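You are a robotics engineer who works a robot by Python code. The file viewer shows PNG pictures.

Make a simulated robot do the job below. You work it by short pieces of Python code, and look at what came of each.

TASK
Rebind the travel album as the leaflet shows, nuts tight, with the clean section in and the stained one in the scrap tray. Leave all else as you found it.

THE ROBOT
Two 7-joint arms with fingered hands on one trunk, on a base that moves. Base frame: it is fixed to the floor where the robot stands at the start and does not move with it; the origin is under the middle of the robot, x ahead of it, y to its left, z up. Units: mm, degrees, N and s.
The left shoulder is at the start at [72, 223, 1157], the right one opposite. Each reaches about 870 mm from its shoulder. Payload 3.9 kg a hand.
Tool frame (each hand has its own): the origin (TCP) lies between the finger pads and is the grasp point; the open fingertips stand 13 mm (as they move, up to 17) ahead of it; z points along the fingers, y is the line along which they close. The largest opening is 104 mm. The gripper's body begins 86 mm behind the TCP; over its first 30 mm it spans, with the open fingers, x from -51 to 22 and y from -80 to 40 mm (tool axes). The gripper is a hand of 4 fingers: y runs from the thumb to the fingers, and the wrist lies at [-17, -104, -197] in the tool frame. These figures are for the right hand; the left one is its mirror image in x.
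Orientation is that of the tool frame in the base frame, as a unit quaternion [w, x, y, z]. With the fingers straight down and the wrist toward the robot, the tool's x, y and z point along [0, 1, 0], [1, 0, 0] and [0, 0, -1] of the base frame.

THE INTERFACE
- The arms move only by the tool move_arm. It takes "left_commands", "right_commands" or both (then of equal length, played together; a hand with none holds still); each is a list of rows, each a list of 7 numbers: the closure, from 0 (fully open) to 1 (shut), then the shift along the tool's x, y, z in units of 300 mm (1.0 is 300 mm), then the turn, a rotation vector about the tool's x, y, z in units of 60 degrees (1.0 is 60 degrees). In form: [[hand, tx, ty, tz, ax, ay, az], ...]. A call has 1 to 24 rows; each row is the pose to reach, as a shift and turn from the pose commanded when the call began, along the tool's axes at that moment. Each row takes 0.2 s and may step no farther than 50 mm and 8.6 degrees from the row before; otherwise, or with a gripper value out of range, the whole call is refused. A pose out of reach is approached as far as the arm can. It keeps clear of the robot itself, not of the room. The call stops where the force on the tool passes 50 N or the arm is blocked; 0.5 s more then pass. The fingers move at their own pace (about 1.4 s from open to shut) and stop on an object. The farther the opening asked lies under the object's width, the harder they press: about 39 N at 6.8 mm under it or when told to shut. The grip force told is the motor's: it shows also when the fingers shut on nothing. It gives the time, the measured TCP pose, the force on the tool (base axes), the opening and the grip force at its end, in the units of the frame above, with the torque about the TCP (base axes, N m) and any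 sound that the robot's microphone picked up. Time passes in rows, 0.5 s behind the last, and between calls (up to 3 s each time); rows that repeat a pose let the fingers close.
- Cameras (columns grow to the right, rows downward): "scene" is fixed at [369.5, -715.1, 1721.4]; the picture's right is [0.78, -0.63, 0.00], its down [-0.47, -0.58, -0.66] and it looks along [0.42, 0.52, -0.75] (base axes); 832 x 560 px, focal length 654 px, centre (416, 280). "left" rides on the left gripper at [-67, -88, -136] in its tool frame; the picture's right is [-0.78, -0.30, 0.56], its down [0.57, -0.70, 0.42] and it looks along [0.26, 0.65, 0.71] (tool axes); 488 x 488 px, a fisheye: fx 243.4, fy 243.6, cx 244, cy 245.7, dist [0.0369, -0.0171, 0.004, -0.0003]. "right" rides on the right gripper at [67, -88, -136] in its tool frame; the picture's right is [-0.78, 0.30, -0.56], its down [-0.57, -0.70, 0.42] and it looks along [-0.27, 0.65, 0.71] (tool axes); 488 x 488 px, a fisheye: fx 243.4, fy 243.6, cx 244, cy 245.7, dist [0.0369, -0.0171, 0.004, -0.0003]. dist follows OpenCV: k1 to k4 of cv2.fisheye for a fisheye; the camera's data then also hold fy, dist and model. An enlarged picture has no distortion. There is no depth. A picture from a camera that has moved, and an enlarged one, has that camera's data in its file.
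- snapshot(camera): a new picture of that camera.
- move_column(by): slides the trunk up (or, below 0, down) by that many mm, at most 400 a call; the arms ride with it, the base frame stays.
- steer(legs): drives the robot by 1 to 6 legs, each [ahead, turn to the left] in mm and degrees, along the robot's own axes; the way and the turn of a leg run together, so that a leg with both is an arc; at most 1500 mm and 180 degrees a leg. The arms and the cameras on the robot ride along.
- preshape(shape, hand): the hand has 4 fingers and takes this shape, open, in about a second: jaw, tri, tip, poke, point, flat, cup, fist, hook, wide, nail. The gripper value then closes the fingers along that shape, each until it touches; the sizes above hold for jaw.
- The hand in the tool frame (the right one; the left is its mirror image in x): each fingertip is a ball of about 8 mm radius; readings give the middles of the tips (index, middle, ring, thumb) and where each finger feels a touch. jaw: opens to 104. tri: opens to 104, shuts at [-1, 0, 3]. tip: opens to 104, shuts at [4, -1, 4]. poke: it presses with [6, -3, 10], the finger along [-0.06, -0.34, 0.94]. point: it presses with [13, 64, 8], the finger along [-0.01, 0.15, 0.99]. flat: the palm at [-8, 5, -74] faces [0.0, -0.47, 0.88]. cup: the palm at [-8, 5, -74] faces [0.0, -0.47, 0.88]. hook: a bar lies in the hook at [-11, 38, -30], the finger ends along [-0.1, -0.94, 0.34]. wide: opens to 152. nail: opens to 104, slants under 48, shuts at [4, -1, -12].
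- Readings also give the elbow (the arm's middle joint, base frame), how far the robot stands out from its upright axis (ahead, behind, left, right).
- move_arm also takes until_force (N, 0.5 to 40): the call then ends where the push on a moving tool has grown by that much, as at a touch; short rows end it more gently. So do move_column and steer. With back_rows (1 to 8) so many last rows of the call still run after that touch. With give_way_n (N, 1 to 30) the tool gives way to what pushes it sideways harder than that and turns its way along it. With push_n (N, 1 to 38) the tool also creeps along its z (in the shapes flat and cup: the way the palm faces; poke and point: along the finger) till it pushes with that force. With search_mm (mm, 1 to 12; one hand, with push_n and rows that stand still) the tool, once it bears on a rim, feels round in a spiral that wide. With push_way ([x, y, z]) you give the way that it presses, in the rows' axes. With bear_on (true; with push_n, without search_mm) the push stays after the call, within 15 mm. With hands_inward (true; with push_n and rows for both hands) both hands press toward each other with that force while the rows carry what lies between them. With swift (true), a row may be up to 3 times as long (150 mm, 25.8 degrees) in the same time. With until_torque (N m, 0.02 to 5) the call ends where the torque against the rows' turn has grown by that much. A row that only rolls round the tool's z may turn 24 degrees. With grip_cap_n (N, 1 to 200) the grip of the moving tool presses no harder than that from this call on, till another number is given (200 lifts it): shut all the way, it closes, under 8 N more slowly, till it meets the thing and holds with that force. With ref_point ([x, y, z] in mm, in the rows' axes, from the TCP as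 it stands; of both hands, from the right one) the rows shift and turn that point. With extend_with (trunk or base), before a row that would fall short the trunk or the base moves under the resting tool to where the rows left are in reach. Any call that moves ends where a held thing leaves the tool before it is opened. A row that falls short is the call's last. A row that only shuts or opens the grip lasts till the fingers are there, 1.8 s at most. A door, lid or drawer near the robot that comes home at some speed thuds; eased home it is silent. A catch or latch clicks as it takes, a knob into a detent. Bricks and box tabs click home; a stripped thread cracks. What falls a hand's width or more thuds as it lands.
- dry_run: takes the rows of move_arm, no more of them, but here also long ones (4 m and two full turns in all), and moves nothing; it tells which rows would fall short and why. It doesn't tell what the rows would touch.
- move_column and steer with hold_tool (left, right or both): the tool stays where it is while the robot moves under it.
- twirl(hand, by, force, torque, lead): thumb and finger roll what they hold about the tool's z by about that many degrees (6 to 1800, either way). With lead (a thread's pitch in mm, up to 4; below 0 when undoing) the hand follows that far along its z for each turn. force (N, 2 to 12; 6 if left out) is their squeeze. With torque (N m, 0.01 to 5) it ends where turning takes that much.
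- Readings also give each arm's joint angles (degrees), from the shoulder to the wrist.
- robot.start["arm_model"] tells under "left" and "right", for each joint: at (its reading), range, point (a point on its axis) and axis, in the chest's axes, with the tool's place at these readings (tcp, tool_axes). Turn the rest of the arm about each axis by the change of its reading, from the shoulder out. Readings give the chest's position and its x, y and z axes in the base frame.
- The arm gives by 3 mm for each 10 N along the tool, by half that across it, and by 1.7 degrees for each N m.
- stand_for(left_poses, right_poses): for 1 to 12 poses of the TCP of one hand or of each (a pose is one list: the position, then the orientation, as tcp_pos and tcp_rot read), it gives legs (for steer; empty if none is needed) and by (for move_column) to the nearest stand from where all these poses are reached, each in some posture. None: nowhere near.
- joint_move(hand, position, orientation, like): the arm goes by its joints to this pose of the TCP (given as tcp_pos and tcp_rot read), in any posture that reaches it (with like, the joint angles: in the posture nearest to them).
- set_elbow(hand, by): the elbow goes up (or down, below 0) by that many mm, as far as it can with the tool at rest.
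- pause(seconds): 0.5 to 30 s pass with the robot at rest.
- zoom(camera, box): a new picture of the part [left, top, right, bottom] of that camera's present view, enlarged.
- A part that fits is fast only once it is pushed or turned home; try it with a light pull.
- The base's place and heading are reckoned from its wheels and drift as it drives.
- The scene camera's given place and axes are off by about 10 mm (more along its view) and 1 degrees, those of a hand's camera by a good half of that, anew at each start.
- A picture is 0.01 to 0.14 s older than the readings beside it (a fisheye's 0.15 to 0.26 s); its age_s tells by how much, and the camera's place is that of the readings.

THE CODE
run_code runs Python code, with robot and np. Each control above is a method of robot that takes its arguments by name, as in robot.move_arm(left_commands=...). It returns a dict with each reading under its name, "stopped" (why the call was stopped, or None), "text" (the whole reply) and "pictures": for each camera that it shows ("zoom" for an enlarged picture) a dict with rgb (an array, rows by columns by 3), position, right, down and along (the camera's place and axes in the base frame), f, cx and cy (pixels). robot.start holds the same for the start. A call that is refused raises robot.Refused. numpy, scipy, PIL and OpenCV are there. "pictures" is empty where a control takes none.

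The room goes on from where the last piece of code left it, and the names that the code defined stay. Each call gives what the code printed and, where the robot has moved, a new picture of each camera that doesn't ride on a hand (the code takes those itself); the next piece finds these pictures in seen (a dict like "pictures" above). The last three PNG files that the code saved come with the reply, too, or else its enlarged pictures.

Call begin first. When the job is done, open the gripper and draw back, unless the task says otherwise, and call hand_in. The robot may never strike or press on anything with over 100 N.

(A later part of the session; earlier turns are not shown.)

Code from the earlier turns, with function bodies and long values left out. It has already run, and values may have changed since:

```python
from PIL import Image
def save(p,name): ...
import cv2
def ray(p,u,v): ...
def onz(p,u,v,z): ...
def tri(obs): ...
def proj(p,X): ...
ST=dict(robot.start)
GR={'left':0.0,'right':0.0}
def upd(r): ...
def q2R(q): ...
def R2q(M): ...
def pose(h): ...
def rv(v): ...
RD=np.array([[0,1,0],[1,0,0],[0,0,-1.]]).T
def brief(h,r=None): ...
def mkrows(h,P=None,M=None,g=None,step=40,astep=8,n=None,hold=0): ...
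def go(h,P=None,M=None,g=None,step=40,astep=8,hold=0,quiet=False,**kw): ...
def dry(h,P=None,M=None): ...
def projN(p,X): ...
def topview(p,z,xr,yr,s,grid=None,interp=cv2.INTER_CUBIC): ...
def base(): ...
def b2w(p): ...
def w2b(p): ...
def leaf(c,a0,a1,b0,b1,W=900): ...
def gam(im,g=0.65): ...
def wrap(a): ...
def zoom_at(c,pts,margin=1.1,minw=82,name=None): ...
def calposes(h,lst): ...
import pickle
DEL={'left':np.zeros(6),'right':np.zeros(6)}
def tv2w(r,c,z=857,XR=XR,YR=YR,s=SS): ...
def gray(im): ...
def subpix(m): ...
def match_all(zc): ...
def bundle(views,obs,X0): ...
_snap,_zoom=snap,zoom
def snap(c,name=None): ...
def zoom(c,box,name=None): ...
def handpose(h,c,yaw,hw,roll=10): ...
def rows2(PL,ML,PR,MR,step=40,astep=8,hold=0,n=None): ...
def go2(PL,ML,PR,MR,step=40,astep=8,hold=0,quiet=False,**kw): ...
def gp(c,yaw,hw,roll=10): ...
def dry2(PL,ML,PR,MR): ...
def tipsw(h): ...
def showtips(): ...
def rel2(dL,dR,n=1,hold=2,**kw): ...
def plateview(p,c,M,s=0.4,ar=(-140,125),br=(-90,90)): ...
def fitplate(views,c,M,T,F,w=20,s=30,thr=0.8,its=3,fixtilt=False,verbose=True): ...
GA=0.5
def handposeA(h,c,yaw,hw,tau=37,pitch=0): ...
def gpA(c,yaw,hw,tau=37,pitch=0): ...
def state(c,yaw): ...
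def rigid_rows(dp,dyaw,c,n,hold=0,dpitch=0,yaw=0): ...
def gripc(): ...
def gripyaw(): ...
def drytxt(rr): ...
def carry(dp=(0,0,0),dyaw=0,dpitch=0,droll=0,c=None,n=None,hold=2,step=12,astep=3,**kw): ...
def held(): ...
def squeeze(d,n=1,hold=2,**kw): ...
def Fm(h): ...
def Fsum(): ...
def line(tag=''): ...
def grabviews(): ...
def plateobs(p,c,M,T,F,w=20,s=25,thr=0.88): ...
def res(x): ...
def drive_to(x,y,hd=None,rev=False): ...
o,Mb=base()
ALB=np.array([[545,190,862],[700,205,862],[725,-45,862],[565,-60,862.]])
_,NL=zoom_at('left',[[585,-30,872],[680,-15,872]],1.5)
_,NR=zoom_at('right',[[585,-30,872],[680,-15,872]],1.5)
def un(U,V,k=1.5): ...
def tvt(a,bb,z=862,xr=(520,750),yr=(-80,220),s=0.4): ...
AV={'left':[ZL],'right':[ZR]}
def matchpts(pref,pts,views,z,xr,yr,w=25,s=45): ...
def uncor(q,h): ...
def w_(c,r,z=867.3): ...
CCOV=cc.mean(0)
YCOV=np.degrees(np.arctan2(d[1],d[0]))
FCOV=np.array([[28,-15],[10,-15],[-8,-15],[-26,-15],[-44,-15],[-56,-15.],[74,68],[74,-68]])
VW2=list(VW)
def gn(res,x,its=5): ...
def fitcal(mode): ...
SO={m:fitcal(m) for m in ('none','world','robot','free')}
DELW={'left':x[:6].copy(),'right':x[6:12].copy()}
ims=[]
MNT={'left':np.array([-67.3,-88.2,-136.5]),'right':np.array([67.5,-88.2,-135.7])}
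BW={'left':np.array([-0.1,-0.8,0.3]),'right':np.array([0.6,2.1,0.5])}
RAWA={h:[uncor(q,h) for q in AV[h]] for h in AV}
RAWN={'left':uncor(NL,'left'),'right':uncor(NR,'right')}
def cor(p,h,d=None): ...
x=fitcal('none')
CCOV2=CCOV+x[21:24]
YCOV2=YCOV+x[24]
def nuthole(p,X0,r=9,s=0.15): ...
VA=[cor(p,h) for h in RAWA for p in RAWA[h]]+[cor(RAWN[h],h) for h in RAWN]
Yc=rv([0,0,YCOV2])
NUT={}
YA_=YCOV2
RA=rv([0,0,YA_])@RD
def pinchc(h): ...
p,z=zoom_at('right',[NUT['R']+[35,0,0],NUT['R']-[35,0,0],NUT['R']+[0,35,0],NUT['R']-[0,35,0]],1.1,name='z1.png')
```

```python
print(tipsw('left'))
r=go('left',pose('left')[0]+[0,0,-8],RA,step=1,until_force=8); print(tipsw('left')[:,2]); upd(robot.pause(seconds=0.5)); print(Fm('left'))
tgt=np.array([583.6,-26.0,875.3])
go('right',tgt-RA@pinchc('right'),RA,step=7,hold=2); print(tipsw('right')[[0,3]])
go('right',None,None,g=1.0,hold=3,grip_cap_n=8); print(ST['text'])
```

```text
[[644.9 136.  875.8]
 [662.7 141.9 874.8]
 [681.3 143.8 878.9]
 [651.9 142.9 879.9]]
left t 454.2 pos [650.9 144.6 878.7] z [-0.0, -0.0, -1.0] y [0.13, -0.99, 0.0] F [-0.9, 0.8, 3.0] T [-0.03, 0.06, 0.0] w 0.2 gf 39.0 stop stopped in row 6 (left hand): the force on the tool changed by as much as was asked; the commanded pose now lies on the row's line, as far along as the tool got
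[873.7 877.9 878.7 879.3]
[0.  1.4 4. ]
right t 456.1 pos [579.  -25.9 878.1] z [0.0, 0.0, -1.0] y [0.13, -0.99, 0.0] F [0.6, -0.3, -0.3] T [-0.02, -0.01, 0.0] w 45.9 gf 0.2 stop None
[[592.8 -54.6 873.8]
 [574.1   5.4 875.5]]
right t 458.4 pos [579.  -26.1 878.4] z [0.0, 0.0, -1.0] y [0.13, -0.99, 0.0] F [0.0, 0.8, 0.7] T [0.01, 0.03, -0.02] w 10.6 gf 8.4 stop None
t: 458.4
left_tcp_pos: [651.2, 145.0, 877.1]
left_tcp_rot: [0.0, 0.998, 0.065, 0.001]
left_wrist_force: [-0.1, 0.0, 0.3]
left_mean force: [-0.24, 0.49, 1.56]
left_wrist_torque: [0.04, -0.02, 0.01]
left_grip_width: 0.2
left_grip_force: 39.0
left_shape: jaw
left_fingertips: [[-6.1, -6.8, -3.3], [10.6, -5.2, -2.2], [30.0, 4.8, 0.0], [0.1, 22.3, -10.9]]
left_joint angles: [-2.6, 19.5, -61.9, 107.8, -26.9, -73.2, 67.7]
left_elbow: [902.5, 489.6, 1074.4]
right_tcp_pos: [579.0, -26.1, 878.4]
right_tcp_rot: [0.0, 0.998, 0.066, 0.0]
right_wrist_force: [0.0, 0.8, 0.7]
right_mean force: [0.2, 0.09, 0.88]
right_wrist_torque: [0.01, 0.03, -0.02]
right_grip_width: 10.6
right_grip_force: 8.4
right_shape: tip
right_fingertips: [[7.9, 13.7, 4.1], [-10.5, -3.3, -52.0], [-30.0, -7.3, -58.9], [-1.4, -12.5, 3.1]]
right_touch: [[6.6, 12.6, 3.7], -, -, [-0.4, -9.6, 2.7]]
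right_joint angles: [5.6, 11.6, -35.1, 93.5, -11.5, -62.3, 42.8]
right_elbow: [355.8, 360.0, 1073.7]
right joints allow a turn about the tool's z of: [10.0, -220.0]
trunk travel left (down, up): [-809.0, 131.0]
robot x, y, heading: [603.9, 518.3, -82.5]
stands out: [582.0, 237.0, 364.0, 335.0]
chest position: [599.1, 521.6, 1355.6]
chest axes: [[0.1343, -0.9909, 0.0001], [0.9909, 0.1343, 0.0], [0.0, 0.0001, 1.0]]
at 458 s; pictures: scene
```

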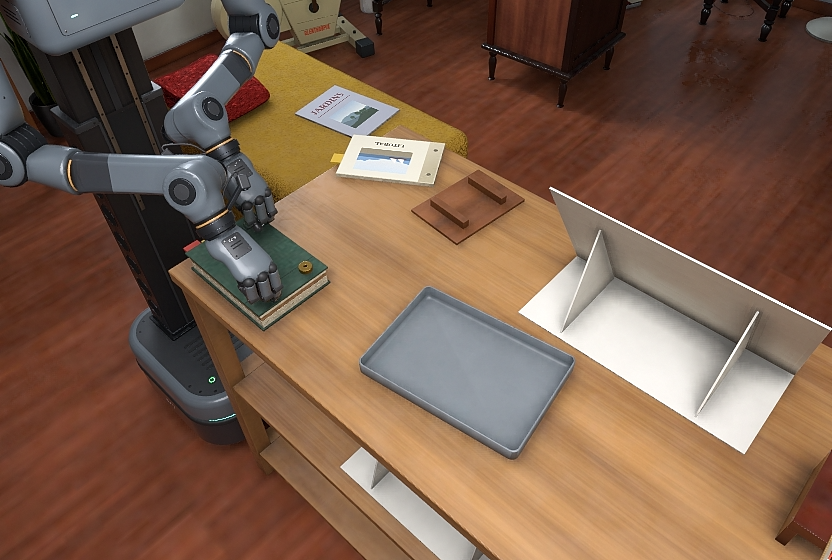

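```python
def near(h,X,r=35,name=None):
    X=np.array(X,float); return zoom_at(h,[X+[r,0,0],X-[r,0,0],X+[0,r,0],X-[0,r,0]],1.1,name=name)[1]
z=near('right',NUT['R']); z2=near('left',NUT['R']); z3=zoom('scene',[215,245,355,339])
Image.fromarray(np.hstack([gam(z['rgb']),gam(z2['rgb']),z3['rgb'][:488]])).save('a.png')
```

```text
at 458 s; pictures: a.png
```

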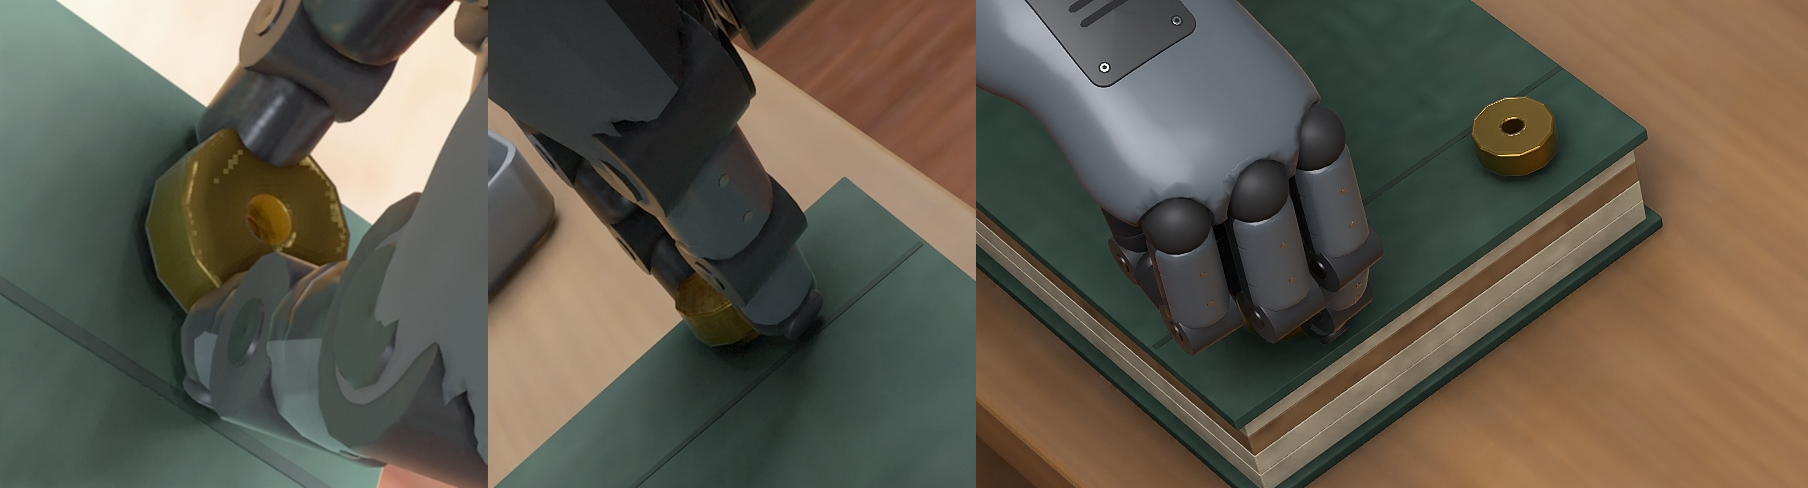

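```python
go('left',pose('left')[0]+[0,0,30],RA,step=15,g=0.0,quiet=True)
upd(robot.preshape(shape='poke',hand='left')); upd(robot.pause(seconds=0.5)); print(tipsw('left'))
r=go('left',pose('left')[0]+[0,0,-40],RA,step=4,until_force=8); upd(robot.pause(seconds=0.5)); print(Fm('left'),tipsw('left')[0])
r=upd(robot.twirl(hand='right',by=-360,force=6)); print(r['text'])
z=near('right',NUT['R']); z2=near('left',NUT['R']); z3=zoom('scene',[215,245,355,339])
Image.fromarray(np.hstack([gam(z['rgb']),gam(z2['rgb']),z3['rgb'][:488]])).save('a.png')
```

```text
[[646.2 144.  904.6]
 [662.9 148.8 953.4]
 [681.5 155.3 961.1]
 [645.  146.7 946.9]]
left t 464.3 pos [650.3 143.3 875.8] z [-0.01, -0.02, -1.0] y [0.14, -0.99, 0.02] F [0.2, -1.1, 9.6] T [0.16, -0.02, 0.02] w 0.1 gf 0.0 stop None
[ 0.7  0.5 15.3] [643.7 142.7 873.1]
t: 467.8
left_tcp_pos: [651.3, 142.6, 875.7]
left_tcp_rot: [0.008, 0.998, 0.067, -0.007]
left_wrist_force: [-0.4, -0.4, -0.1]
left_mean force: [0.35, 0.38, 15.11]
left_wrist_torque: [0.0, 0.0, 0.0]
left_grip_width: 0.1
left_grip_force: 0.0
left_shape: poke
left_fingertips: [[-6.6, -0.2, 2.9], [10.6, -2.8, -45.9], [29.9, -6.8, -53.5], [-7.1, -4.1, -40.5]]
left_joint angles: [-3.4, 19.2, -61.3, 107.3, -28.1, -71.5, 68.2]
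left_elbow: [897.7, 494.3, 1074.7]
right_tcp_pos: [580.5, -24.0, 893.0]
right_tcp_rot: [0.001, 0.998, 0.064, 0.001]
right_wrist_force: [-0.5, 0.8, 5.0]
right_mean force: [-0.71, 1.53, 5.73]
right_wrist_torque: [0.07, 0.01, -0.01]
right_grip_width: 0.0
right_grip_force: 6.1
right_shape: tip
right_fingertips: [[6.5, 4.3, 4.8], [-11.1, -2.6, -46.1], [-30.0, -7.2, -54.8], [-0.5, -5.4, 2.6]]
right_touch: [-, -, -, [2.8, -8.8, 10.6]]
right_joint angles: [5.2, 11.8, -34.8, 96.2, -11.2, -64.2, 42.0]
right_elbow: [352.1, 362.4, 1072.0]
trunk travel left (down, up): [-808.0, 132.0]
robot x, y, heading: [603.9, 518.3, -82.5]
stands out: [579.0, 237.0, 362.0, 335.0]
chest position: [601.0, 521.3, 1355.3]
chest axes: [[0.1343, -0.9909, 0.0003], [0.9909, 0.1343, -0.0004], [0.0003, 0.0004, 1.0]]
fingers rolled: 0.0
strokes: 0
stopped: the grip shut on nothing
at 468 s; pictures: scene, a.png
```

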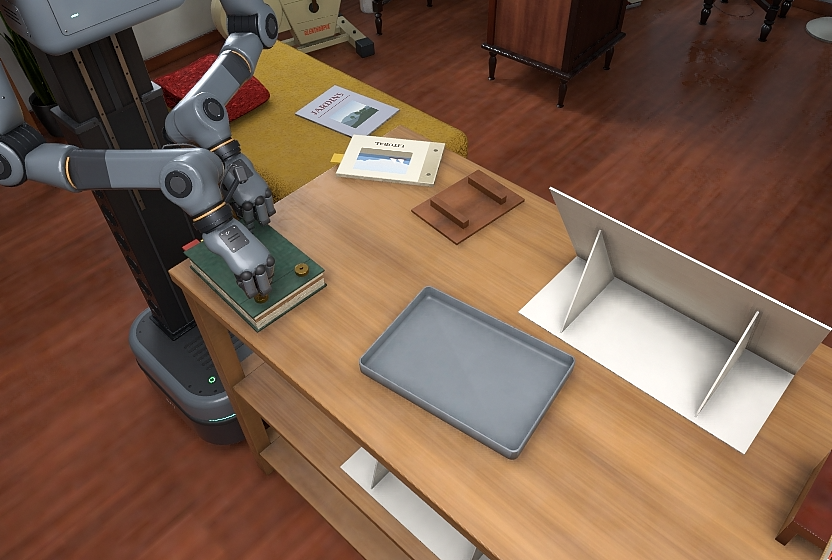

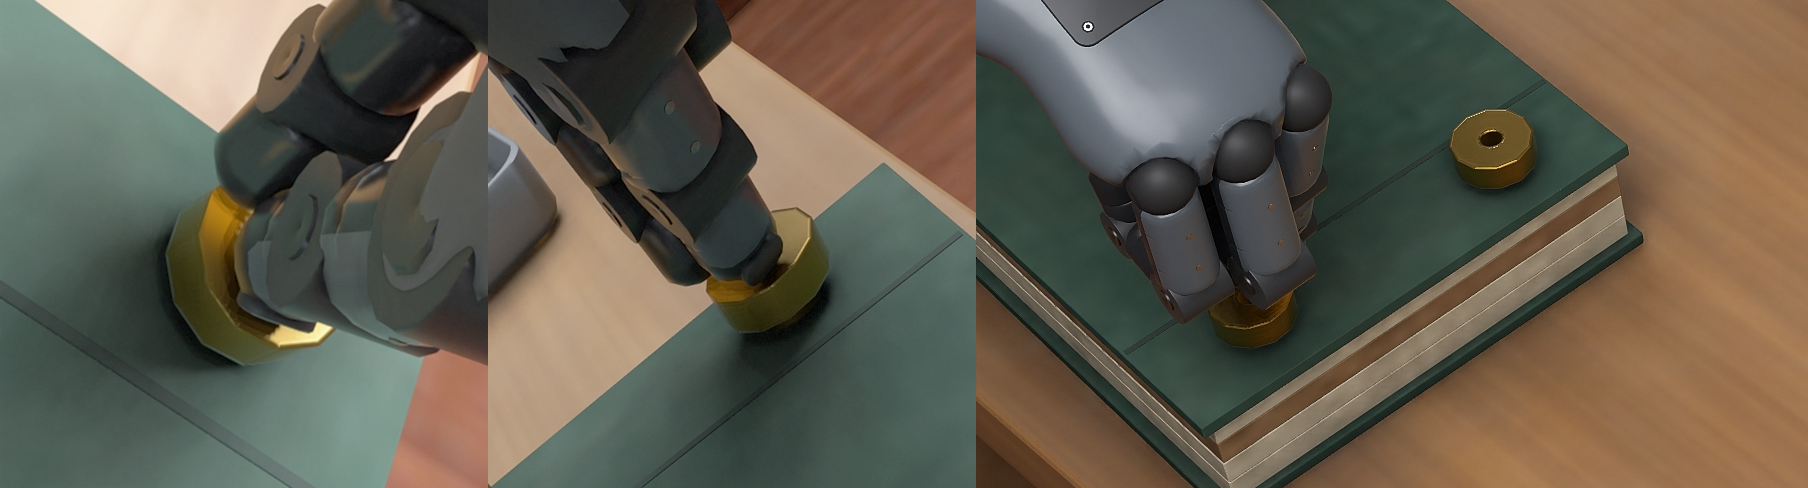

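```python
brief('left'); brief('right')
go('right',pose('right')[0]+[0,0,25],RA,step=8,quiet=True); go('right',None,RA,g=0.55,hold=2,quiet=True)
go('left',pose('left')[0]+[0,0,50],RA,step=12,quiet=True)
go2(b2w([400,90,960]),Mb@RD,b2w([400,-150,960]),Mb@RD,hold=3,quiet=True)
def covercorner_fit(views,c,yaw,z=None,verbose=True):
    # planar fit of the cover (x,y,yaw) from its title and its edges
    c=np.array(c,float)
    for it in range(3):
        A=[];B=[]
        for p in views:
            o_=plateobs(p,c,rv([0,0,yaw]),TCOV2,FCOV2,s=40 if it==0 else 8,thr=0.85)
            for a,bb,u,v in o_: A.append([a,bb]); B.append(onz(p,u,v,c[2])[:2])
        A=np.array(A);B=np.array(B); a0,b0=A.mean(0),B.mean(0); H=(A-a0).T@(B-b0); yaw=np.degrees(np.arctan2(H[0,1]-H[1,0],H[0,0]+H[1,1]))
        R2=rv([0,0,yaw])[:2,:2]; c[:2]=b0-R2@a0
    if verbose: print('cover',c,round(yaw,2),len(A),np.round(np.std(A@R2.T+c[:2]-B),2))
    return c,yaw
ZRc=cor(RAWA['right'][0],'right'); TCOV2=plateview(ZRc,CCOV2,Yc); FCOV2=FCOV[:6]
_,ZL=zoom_at('left',ALB,1.0); _,ZR=zoom_at('right',ALB,1.0)
for p in (ZL,ZR): CA,YA_=covercorner_fit([p],CCOV2,YCOV2)
CA,YA_=covercorner_fit([ZL,ZR],CA,YA_); Yc=rv([0,0,YA_])
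NL=near('left',CA+Yc@[95,0,10],60); NR=near('right',CA+Yc@[95,0,10],60)
for nm,s_ in (('L',45),('R',-45)):
    X=CA+Yc@[95.2,s_,13.5]; hs=[nuthole(p,X) for p in (NL,NR)]; print(nm,X,hs,tri([(p,*proj(p,h_[0])) for p,h_ in zip((NL,NR),hs)])); NUT[nm]=(hs[0][0]+hs[1][0])/2
Image.fromarray(np.hstack([NL['rgb'],NR['rgb']])).save('a.png')
Image.fromarray(np.hstack([plateview(p,CA,Yc) for p in (ZL,ZR)]+[TCOV2])).save('b.png')
```

```text
left t 467.8 pos [651.3 142.6 875.7] z [-0.01, -0.02, -1.0] y [0.13, -0.99, 0.02] F [-0.4, -0.4, -0.1] T [0.0, 0.0, 0.0] w 0.1 gf 0.0 stop None
right t 467.8 pos [580.5 -24.  893. ] z [0.0, -0.0, -1.0] y [0.13, -0.99, 0.0] F [-0.5, 0.8, 5.0] T [0.07, 0.01, -0.01] w 0.0 gf 6.1 stop None
code65:14: RuntimeWarning: Mean of empty slice.
  A=np.array(A);B=np.array(B); a0,b0=A.mean(0),B.mean(0); H=(A-a0).T@(B-b0); yaw=np.degrees(np.arctan2(H[0,1]-H[1,0],H[0,0]+H[1,1]))
numpy/_core/_methods.py:144: RuntimeWarning: invalid value encountered in scalar divide
  ret = ret.dtype.type(ret / rcount)
Traceback (most recent call last):
  File "code65", line 20, in <module>
    for p in (ZL,ZR): CA,YA_=covercorner_fit([p],CCOV2,YCOV2)
                             ~~~~~~~~~~~~~~~^^^^^^^^^^^^^^^^^
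  File "code65", line 14, in covercorner_fit
    A=np.array(A);B=np.array(B); a0,b0=A.mean(0),B.mean(0); H=(A-a0).T@(B-b0); yaw=np.degrees(np.arctan2(H[0,1]-H[1,0],H[0,0]+H[1,1]))
                                                                                                         ~^^^^^
IndexError: invalid index to scalar variable.
at 477 s; pictures: scene, 538_zoom.png, 540_zoom.png
```

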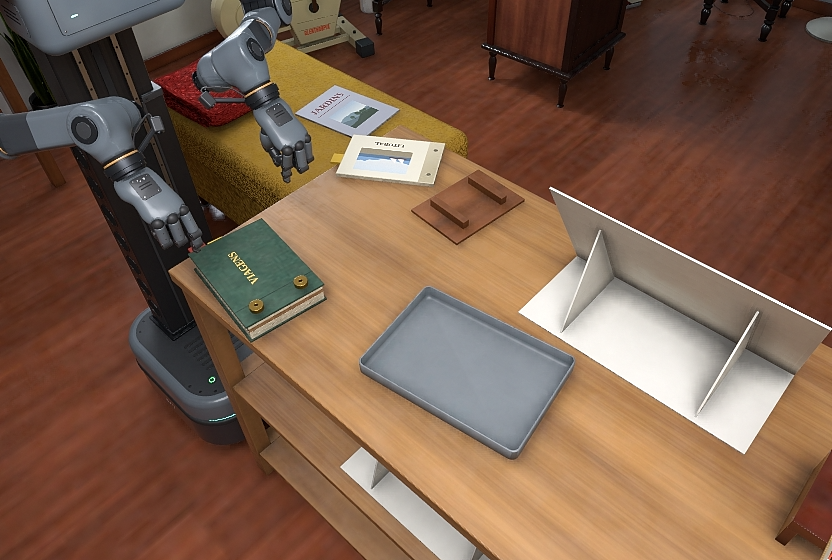

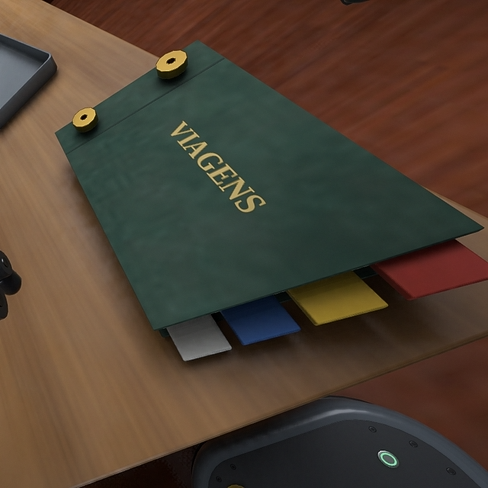

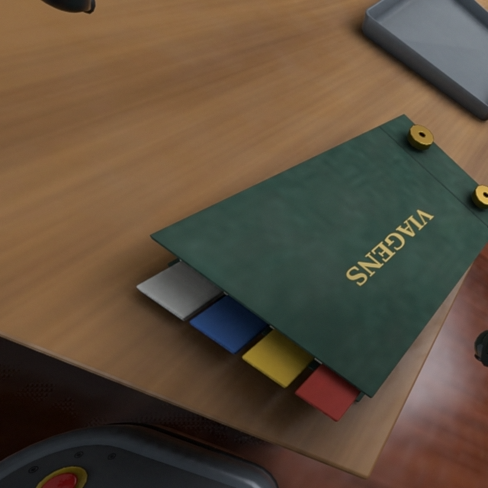

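```python
L=snap('left');R=snap('right')
Image.fromarray(np.hstack([topview(p,865.9,(480,750),(-100,240),0.5,50) for p in (L,R)])).save('a.png')
z3=zoom('scene',[215,255,345,345],'z.png')
print(ST['t'])
```

```text
476.6
at 477 s; pictures: a.png, z.png
```

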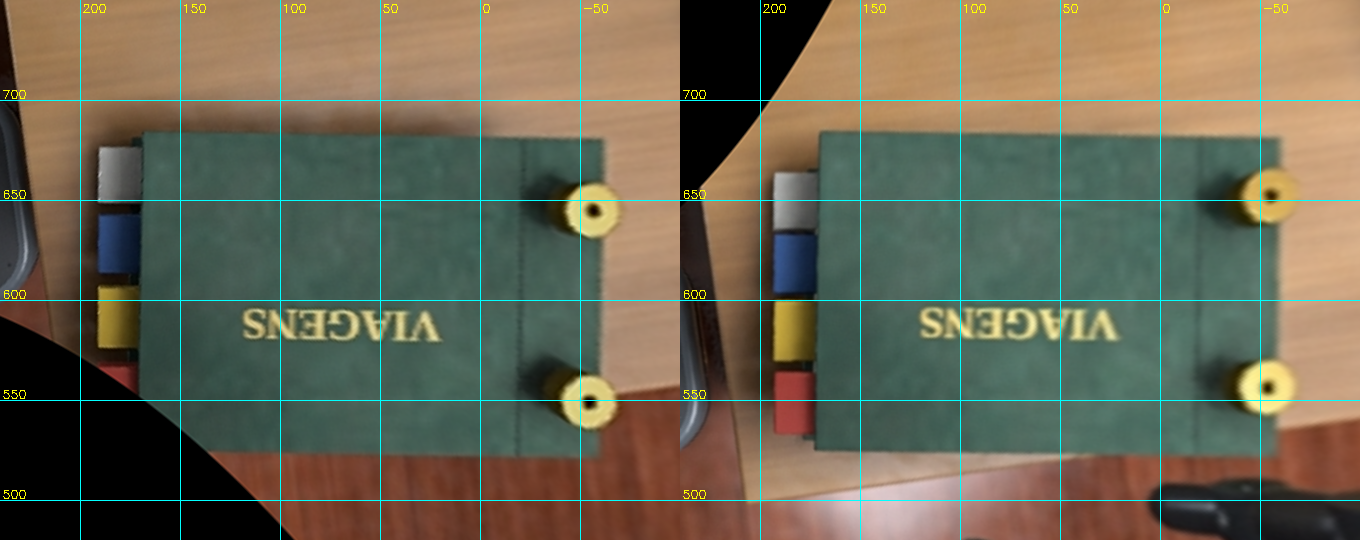

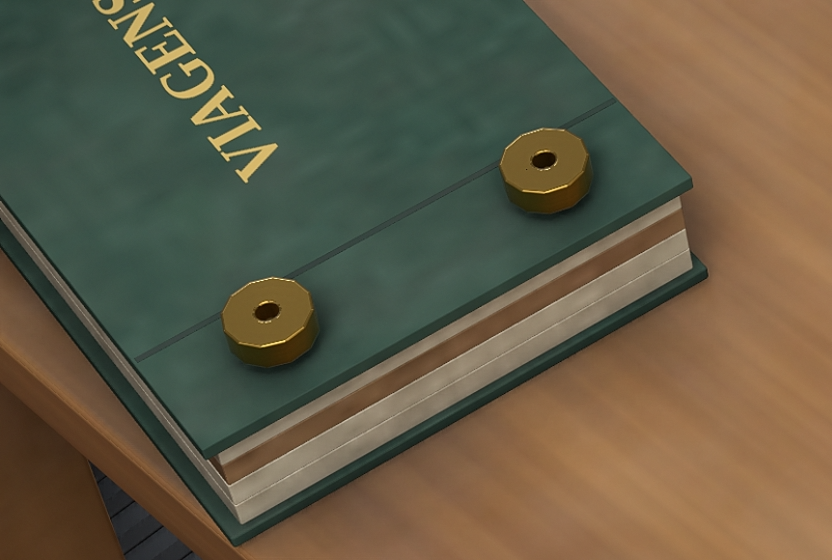

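```python
LOG=[]
def upd(r):
    for k,v in r.items():
        if k!='pictures': ST[k]=v
    if r.get('text')!='taken':
        LOG.append({k:v for k,v in r.items() if k!='pictures'})
        if r.get('stopped'): print('   !! STOP',r['t'],r['stopped'])
        for l in r['text'].split('\n'):
            if any(w in l for w in ('sound','heard','fell short','short by')): print('   !!',l)
    return r
ALB0=(CCOV2.copy(),YCOV2)
_,ZL=zoom_at('left',ALB+[-12,-20,0],1.0); _,ZR=zoom_at('right',ALB+[-12,-20,0],1.0)
for p in (ZL,ZR): covercorner_fit([p],[603,55,865.9],-90.8)
CA,YA_=covercorner_fit([ZL,ZR],[603,55,865.9],-90.8)
for h in ('left','right'): GR[h]=GA; upd(robot.preshape(shape='jaw',hand=h))
rel2([0,0,0],[0,0,0],hold=3,grip_cap_n=200)
g=gpA(CA+[0,0,60],YA_,105); print(dry2(*g)); go2(*g,hold=1)
print(ST['left_joint angles'],ST['right_joint angles'])
go2(*gpA(CA+[0,0,-17],YA_,86),step=15,hold=2,quiet=True); state(CA+[0,0,-17],YA_)
```

```text
cover [602.   55.5 865.9] -90.86 6 0.13
cover [602.2  56.3 865.9] -90.82 6 0.22
cover [602.1  55.9 865.9] -90.86 12 0.32
every row is in reach
left t 483.9 pos [689.9  42.6 949.3] z [-0.6, -0.07, -0.8] y [0.8, 0.0, -0.6] F [0.7, -0.3, -0.2] T [0.01, 0.01, -0.01] w 51.5 gf 0.1 stop None
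right t 483.9 pos [513.1  46.  949.1] z [0.6, -0.08, -0.8] y [-0.8, 0.03, -0.6] F [0.4, -0.7, 0.6] T [0.0, 0.02, 0.02] w 51.6 gf 0.2 stop None
[17.3, 11.8, -38.6, 103.2, 18.6, -105.4, 131.9] [1.2, 12.6, -23.1, 115.3, 11.0, -108.6, 129.7]
  left [21.8 93.2 -0.1] [ 1.4 92.5 -2.1] [-20.4  93.1   0.4] F [ 0.1  0.  -0.1] T [0.01, 0.01, -0.03] y [33.2, 34.2, 33.6, -35.4] gf 0.0
  right [ 24.7 -93.5  -0.3] [  2.9 -92.5  -1. ] [-18.  -93.3   0.9] F [ 0.1  0.1 -0.1] T [0.01, -0.04, 0.01] y [34.3, 34.2, 34.0, -33.6] gf 0.0
at 486 s; pictures: scene, 546_zoom.png, 548_zoom.png
```

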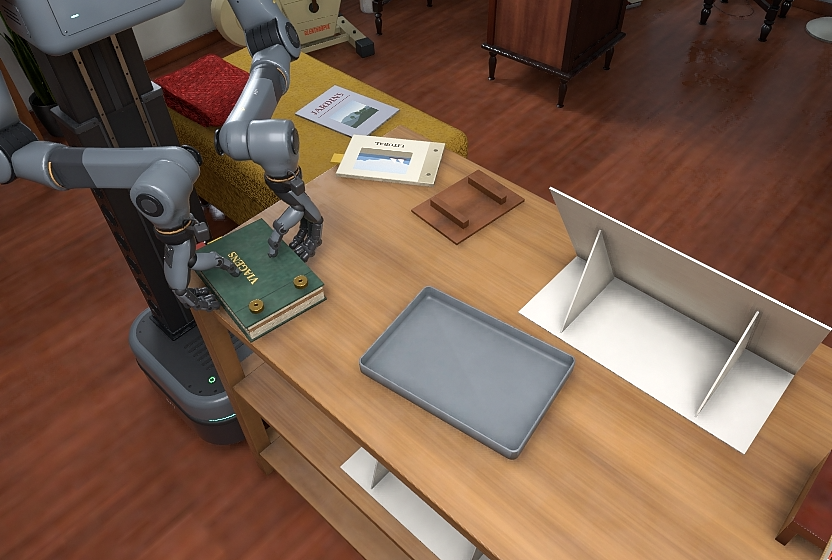

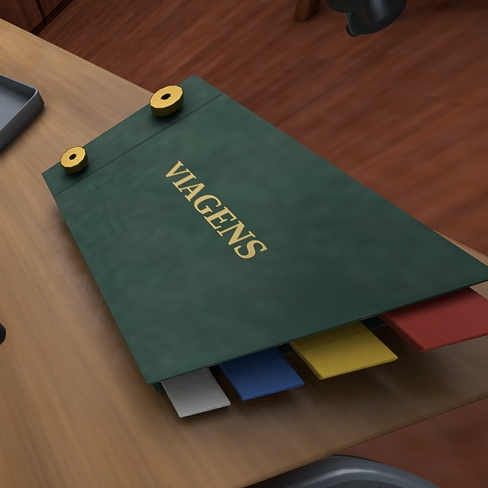

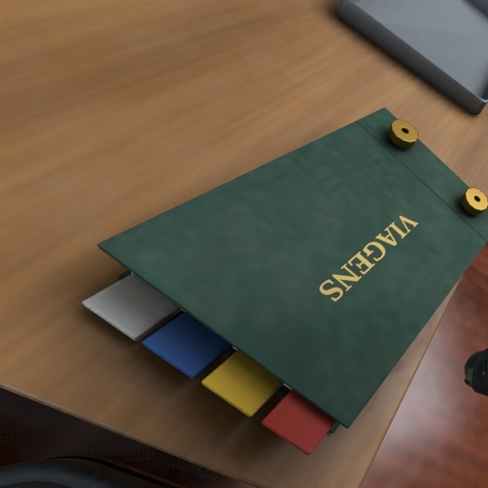

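```python
squeeze(10,n=4); line()
for i in range(5):
    squeeze(1.5,hold=3); f=line(i)
    if Fsum()[1]>8: break
held()
tg=np.array([620,73,865.9])
carry(dp=tg-CA,dyaw=8.4,c=CA,n=14,hold=3); line(); held()
```

```text
grip [602.7  55.4 849.9] Fsum [0.7 2.  0.6] sq 1.3 fz 0.6 -0.0  
0 grip [603.   55.6 849.9] Fsum [0.8 2.2 1.4] sq 3.0 fz 1.0 0.4  
1 grip [602.1  54.9 849.6] Fsum [1.2 1.9 1. ] sq 4.8 fz 0.2 0.8  
2 grip [601.5  54.  849.2] Fsum [0.1 2.1 0.4] sq 7.4 fz 0.5 -0.1  
3 grip [601.6  54.2 849.1] Fsum [0.8 1.4 1.2] sq 9.8 fz 0.6 0.6  
  left [21.4 81.9 -0.4] [ 1.  83.  -2.2] [-21.4  82.7   0. ] F [ 1.1 10.5  0.6] T [0.34, -0.04, -0.16] y [33.2, 35.4, 34.2, -35.4] gf 0.1
  right [ 21.4 -82.4  -0.4] [  0.2 -81.7  -1.8] [-21.4 -82.2   0.8] F [-0.3 -9.1  0.6] T [-0.29, 0.01, 0.16] y [34.3, 34.8, 34.0, -33.6] gf 0.1
   ['left_touch: [[-8.8, 27.7, 8.6], [14.6, 33.0, 11.2], [32.7, 29.1, 4.7], -]', 'right_touch: [[10.1, 27.7, 8.0], [-15.2, 32.9, 11.6], -, -]']
  grip [601.6  54.2 849.1] -90.71
 grip [619.8  70.2 850.2] Fsum [ 1.8 -3.3 -1.6] sq 10.6 fz -0.5 -1.1  
  left [21.7 82.6  0.4] [ 0.6 82.2 -2.5] [-21.7  83.   -0.8] F [ 1.8  8.9 -0.5] T [0.24, -0.04, -0.21] y [32.5, 34.5, 34.7, -35.4] gf 0.2
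  right [ 21.4 -81.9   0.3] [ -0.  -82.5  -2. ] [-21.4 -83.6   0.1] F [  0.  -12.3  -1.1] T [-0.33, -0.04, 0.16] y [32.6, 34.4, 34.0, -33.6] gf 0.1
   ['left_touch: [-, [15.7, 32.0, 12.6], [33.5, 27.4, 3.7], -]', 'right_touch: [[10.0, 28.2, 7.0], [-15.5, 31.7, 12.3], -, -]']
  grip [619.8  70.2 850.2] -83.23
at 495 s; pictures: scene
```

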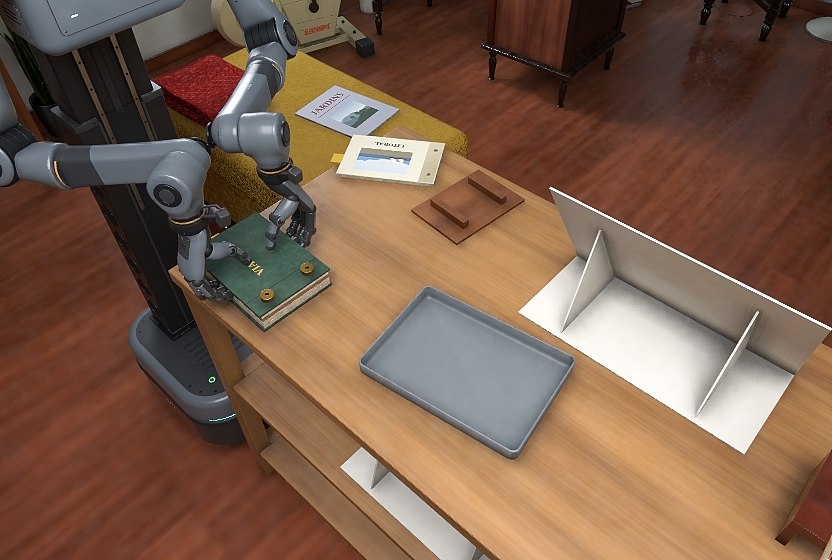

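```python
squeeze(-5,n=3); squeeze(-12,n=2); line()
rel2([0,0,70],[0,0,70],n=4,hold=1)
def locate_album(c=None,yaw=None):
    global CA,YA_,Yc
    c=CA if c is None else c; yaw=YA_ if yaw is None else yaw
    Y=rv([0,0,yaw]); pts=[c+Y@[a,b_,0] for a in (-60,110) for b_ in (-60,60)]
    Z=[zoom_at(h,pts,1.0)[1] for h in ('left','right')]
    CA,YA_=covercorner_fit(Z,c,yaw); Yc=rv([0,0,YA_]); return Z
go2(b2w([400,100,960]),Mb@RD,b2w([400,-150,960]),Mb@RD,hold=3,quiet=True)
Z=locate_album(np.array([619.8,70.5,865.9]),-83.0)
for nm,s_ in (('L',45),('R',-45)):
    X=CA+Yc@[95.2,s_,13.5]; hs=[nuthole(p,X)[0] for p in Z]; NUT[nm]=(hs[0]+hs[1])/2; print(nm,X,hs)
Image.fromarray(np.hstack([plateview(p,CA,Yc) for p in Z]+[TCOV2])).save('b.png')
```

```text
grip [620.7  71.8 850.2] Fsum [-0.2 -0.2  0.4] sq 0.2 fz 0.2 0.2  
cover [617.6  69.2 865.9] -84.01 12 0.46
L [672.3 -20.8 879.4] [array([672.2, -20.8, 879.4]), array([672.7, -20.1, 879.4])]
R [582.8 -30.2 879.4] [array([583. , -30.1, 879.4]), array([583.2, -28.8, 879.4])]
at 502 s; pictures: scene, b.png
```

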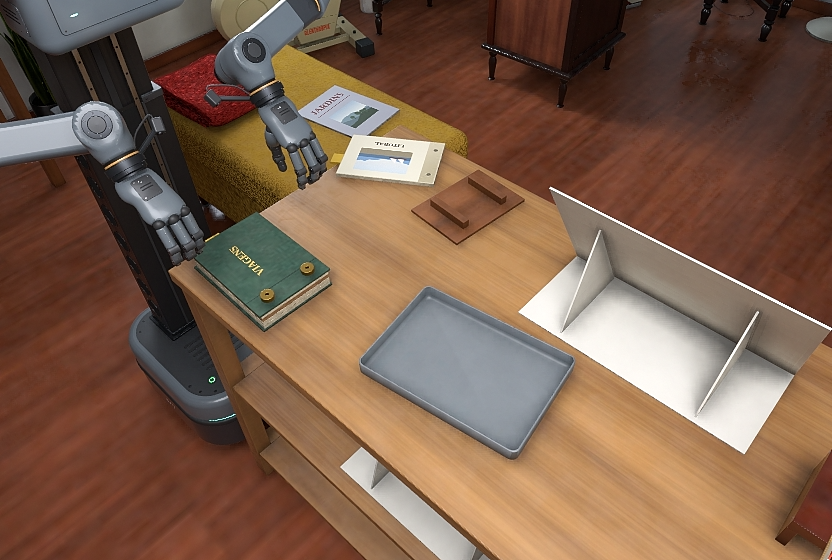

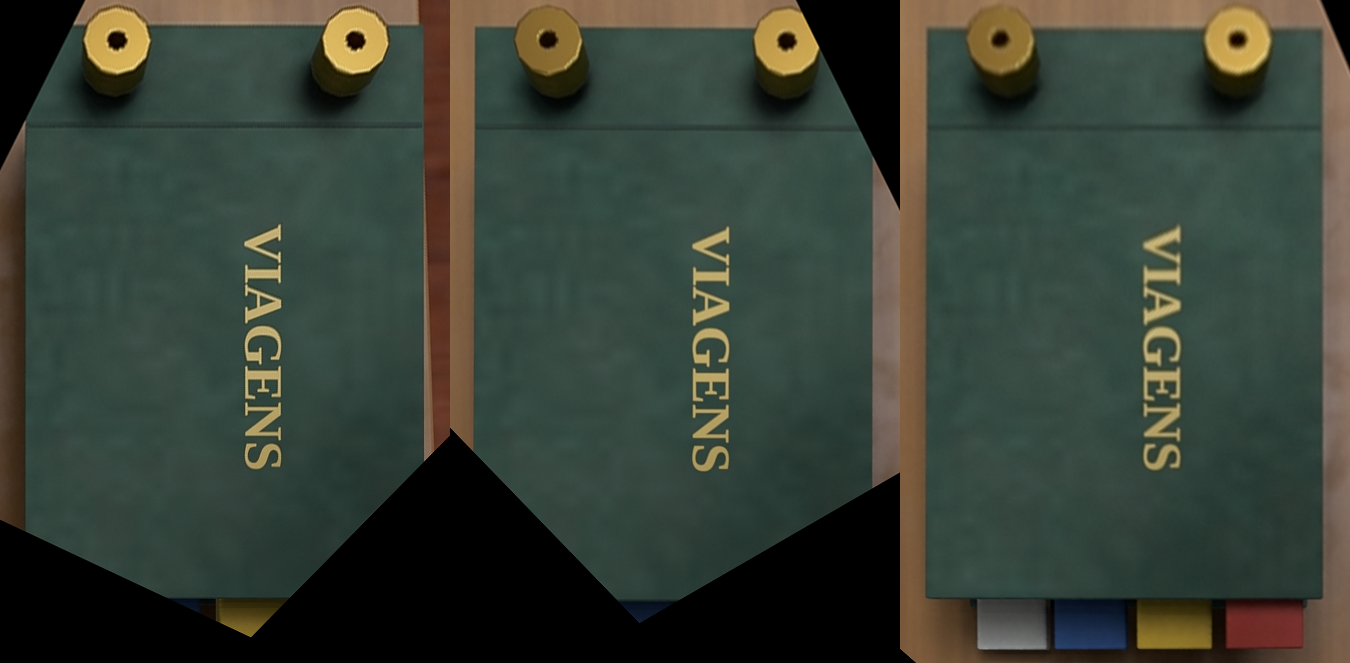

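```python
RA=rv([0,0,YA_])@RD
upd(robot.preshape(shape='tip',hand='right'))
go('left',CA+Yc@[60,130,70],RA,quiet=True)
go('right',NUT['R']+[0,0,40]-RA@[4,0,3.3],RA,g=0.55,hold=4,quiet=True)
tgt=NUT['R']+[0,0,-4.5]
go('right',tgt+[0,0,18]-RA@pinchc('right'),RA,step=12,hold=2,quiet=True)
go('right',tgt-RA@pinchc('right'),RA,step=7,hold=2); print(tipsw('right')[[0,3]])
def rs(h='right'):
    t=[l for l in ST['text'].split('\n') if l.startswith(h+'_touch')]
    print(ST['t'],pose(h)[0],'w',ST[h+'_grip_width'],'gf',ST[h+'_grip_force'],'F',ST[h+'_wrist_force'],'T',ST[h+'_wrist_torque'],ST[h+'_fingertips'][0],ST[h+'_fingertips'][3],t)
for cap in (2,3,4,5):
    go('right',None,None,g=1.0,hold=3,grip_cap_n=cap,quiet=True); rs()
    upd(robot.pause(seconds=1.5)); rs()
z=near('right',NUT['R']); z2=near('left',NUT['R']); z3=zoom('scene',[215,245,355,339])
Image.fromarray(np.hstack([gam(z['rgb']),gam(z2['rgb']),z3['rgb'][:488]])).save('a.png')
```

```text
right t 508.6 pos [578.6 -30.8 879.5] z [-0.0, 0.0, -1.0] y [0.1, -0.99, -0.0] F [0.1, 0.0, -0.1] T [-0.02, 0.01, 0.01] w 45.5 gf 0.1 stop None
[[590.7 -60.1 874.9]
 [575.3   1.3 877. ]]
510.6 [578.6 -31.  879.5] w 19.6 gf 2.1 F [-0.2, -1.4, 0.4] T [-0.04, -0.01, -0.03] [8.1, 14.6, 4.0] [-0.5, -20.4, 2.9] ['right_touch: [[6.8, 11.7, 4.6], -, -, [1.4, -13.2, 2.8]]']
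512.1 [578.6 -31.  879.4] w 19.5 gf 2.1 F [0.0, -1.8, -0.6] T [-0.02, -0.04, 0.01] [8.1, 14.6, 4.0] [-0.5, -20.4, 2.9] ['right_touch: [[6.7, 11.1, 4.3], -, -, [2.6, -13.7, 1.1]]']
513.0 [578.6 -31.  879.7] w 17.1 gf 3.2 F [1.1, -1.2, 0.5] T [-0.02, -0.02, -0.02] [8.0, 14.4, 4.6] [-0.5, -20.4, 2.9] ['right_touch: [[6.7, 10.8, 4.0], -, -, [2.1, -13.4, 3.2]]']
514.5 [578.6 -31.  879.7] w 17.1 gf 2.7 F [0.1, -0.7, -0.1] T [-0.03, 0.02, -0.02] [8.0, 14.4, 4.6] [-0.5, -20.4, 2.9] ['right_touch: [[7.3, 11.3, 3.7], -, -, [1.9, -13.0, 2.6]]']
515.4 [578.7 -31.1 879.5] w 18.0 gf 4.1 F [1.1, -0.7, -0.7] T [-0.02, 0.0, -0.03] [8.0, 14.4, 4.6] [-0.5, -20.4, 2.9] ['right_touch: [[6.7, 11.0, 4.2], -, -, [3.0, -12.6, 3.5]]']
516.9 [578.7 -31.1 879.5] w 18.0 gf 4.0 F [0.6, -2.2, -0.4] T [-0.03, 0.02, -0.03] [8.0, 14.4, 4.6] [-0.5, -20.4, 2.9] ['right_touch: [[6.6, 10.2, 4.1], -, -, [1.1, -12.6, 2.4]]']
517.8 [578.7 -31.1 879.5] w 17.8 gf 5.0 F [0.2, -1.1, 0.2] T [-0.03, 0.0, -0.02] [8.0, 14.4, 4.6] [-0.1, -18.6, 2.8] ['right_touch: [[7.7, 10.8, 4.4], -, -, [2.1, -13.4, 3.0]]']
519.3 [578.7 -31.1 879.5] w 17.8 gf 4.5 F [0.3, -1.5, -0.3] T [0.0, 0.04, -0.03] [8.0, 14.4, 4.6] [-0.1, -18.6, 2.8] ['right_touch: [[6.7, 10.9, 4.3], -, -, [2.1, -12.6, 3.2]]']
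at 519 s; pictures: scene, a.png
```

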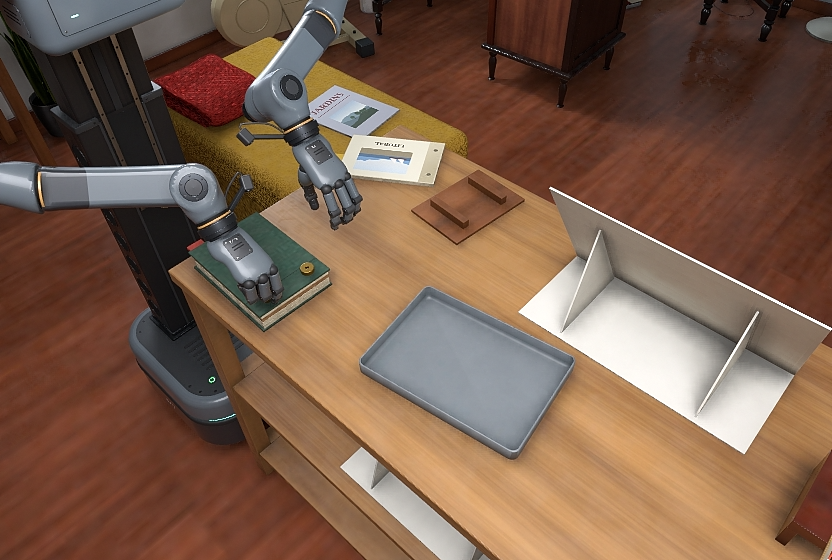

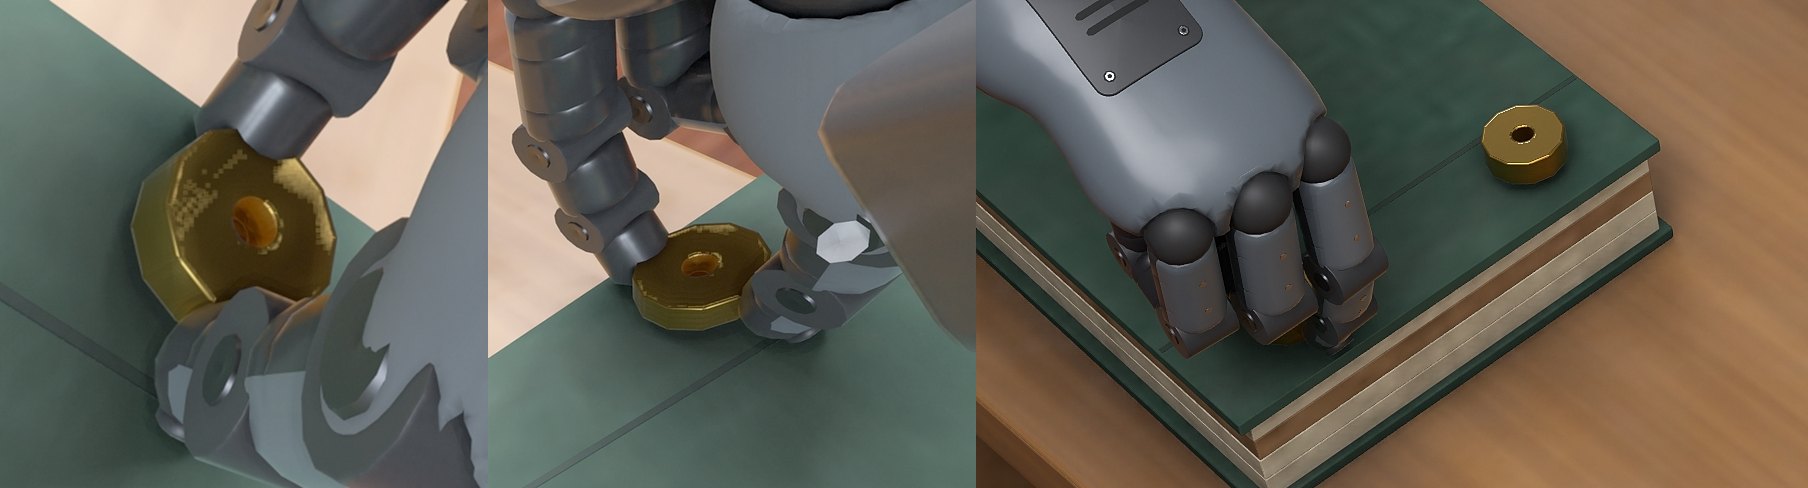

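```python
def nuttop(h,X,z=None):
    p=near(h,X,30); return topview(p,X[2],(X[0]-22,X[0]+22),(X[1]-22,X[1]+22),0.1,10)
a0=nuttop('left',NUT['R']); s0=zoom('scene',[215,245,355,339])['rgb']
r=upd(robot.twirl(hand='right',by=-60,force=5)); rs(); print(r['text'].split('chest axes')[1][80:])
a1=nuttop('left',NUT['R']); s1=zoom('scene',[215,245,355,339])['rgb']
Image.fromarray(np.hstack([gam(a0),gam(a1)])).save('a.png'); Image.fromarray(np.hstack([s0,s1])).save('b.png')
```

```text
531.9 [582.5 -29.8 879.8] w 27.0 gf 0.0 F [-0.4, 0.5, -0.3] T [0.0, 0.0, -0.01] [8.5, 20.0, 3.9] [0.0, -22.3, 2.8] []
rs rolled: -60.0
strokes: 2
at 532 s; pictures: scene, a.png, b.png
```

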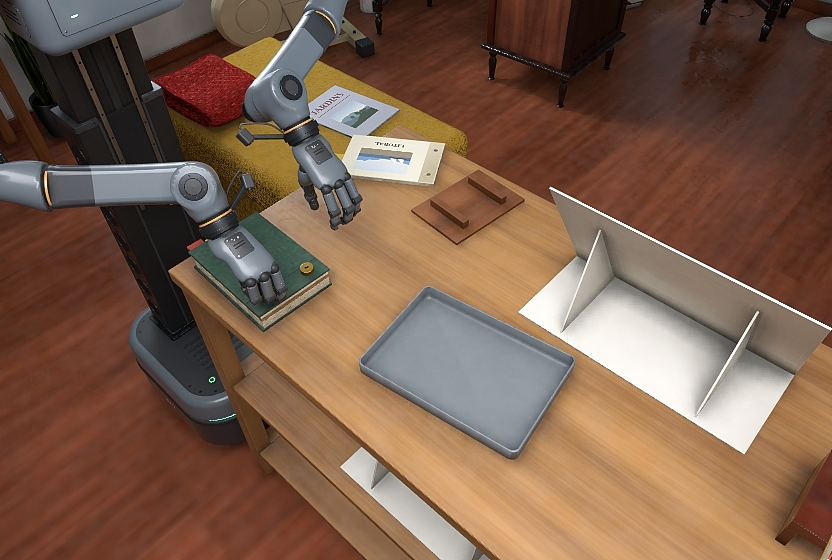

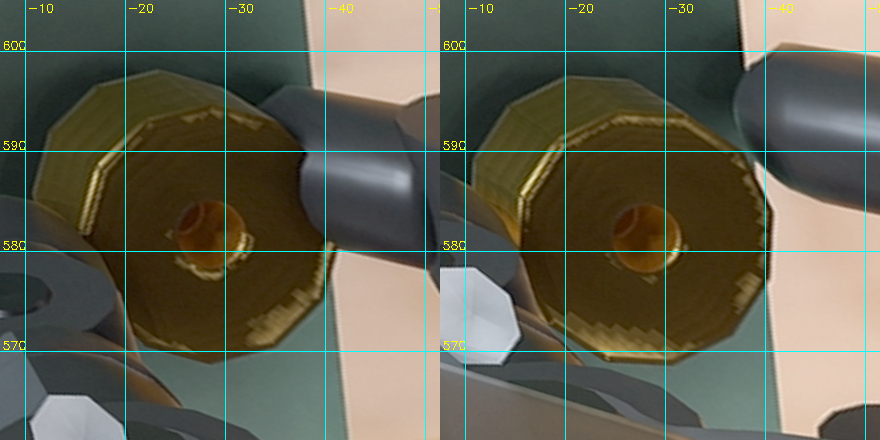

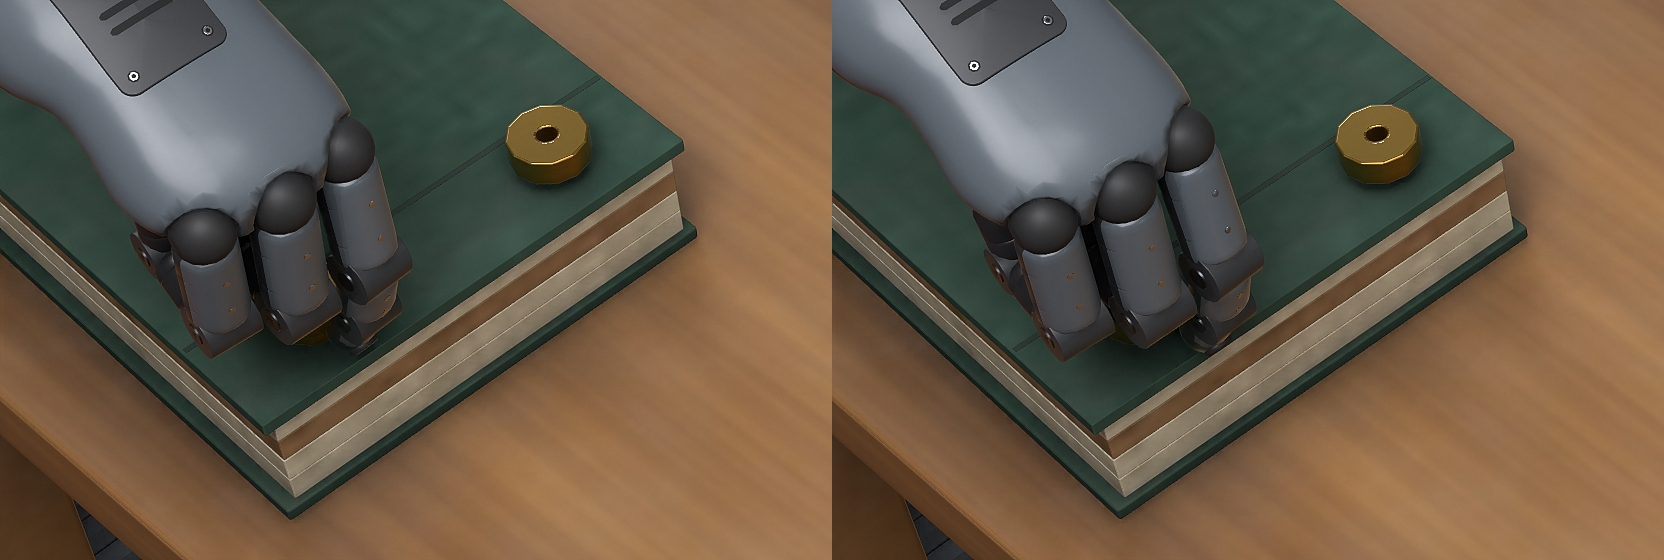

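```python
r=upd(robot.twirl(hand='right',by=-360,force=5)); rs(); print(r['text'].split('chest axes')[1][70:])
a2=nuttop('left',NUT['R']); s2=zoom('scene',[215,245,355,339])['rgb']
print(snap('left')['position'])
Image.fromarray(np.hstack([gam(a1),gam(a2)])).save('a.png'); Image.fromarray(np.hstack([s1,s2])).save('b.png')
```

```text
566.4 [580.8 -30.5 880.7] w 28.9 gf 0.1 F [0.2, -0.6, 0.2] T [-0.02, -0.01, 0.05] [8.5, 20.0, 3.9] [-1.2, -21.7, 2.9] []
.0]]
fingers rolled: -360.0
strokes: 5
[ 673.1   95.3 1075. ]
at 566 s; pictures: scene, a.png, b.png
```

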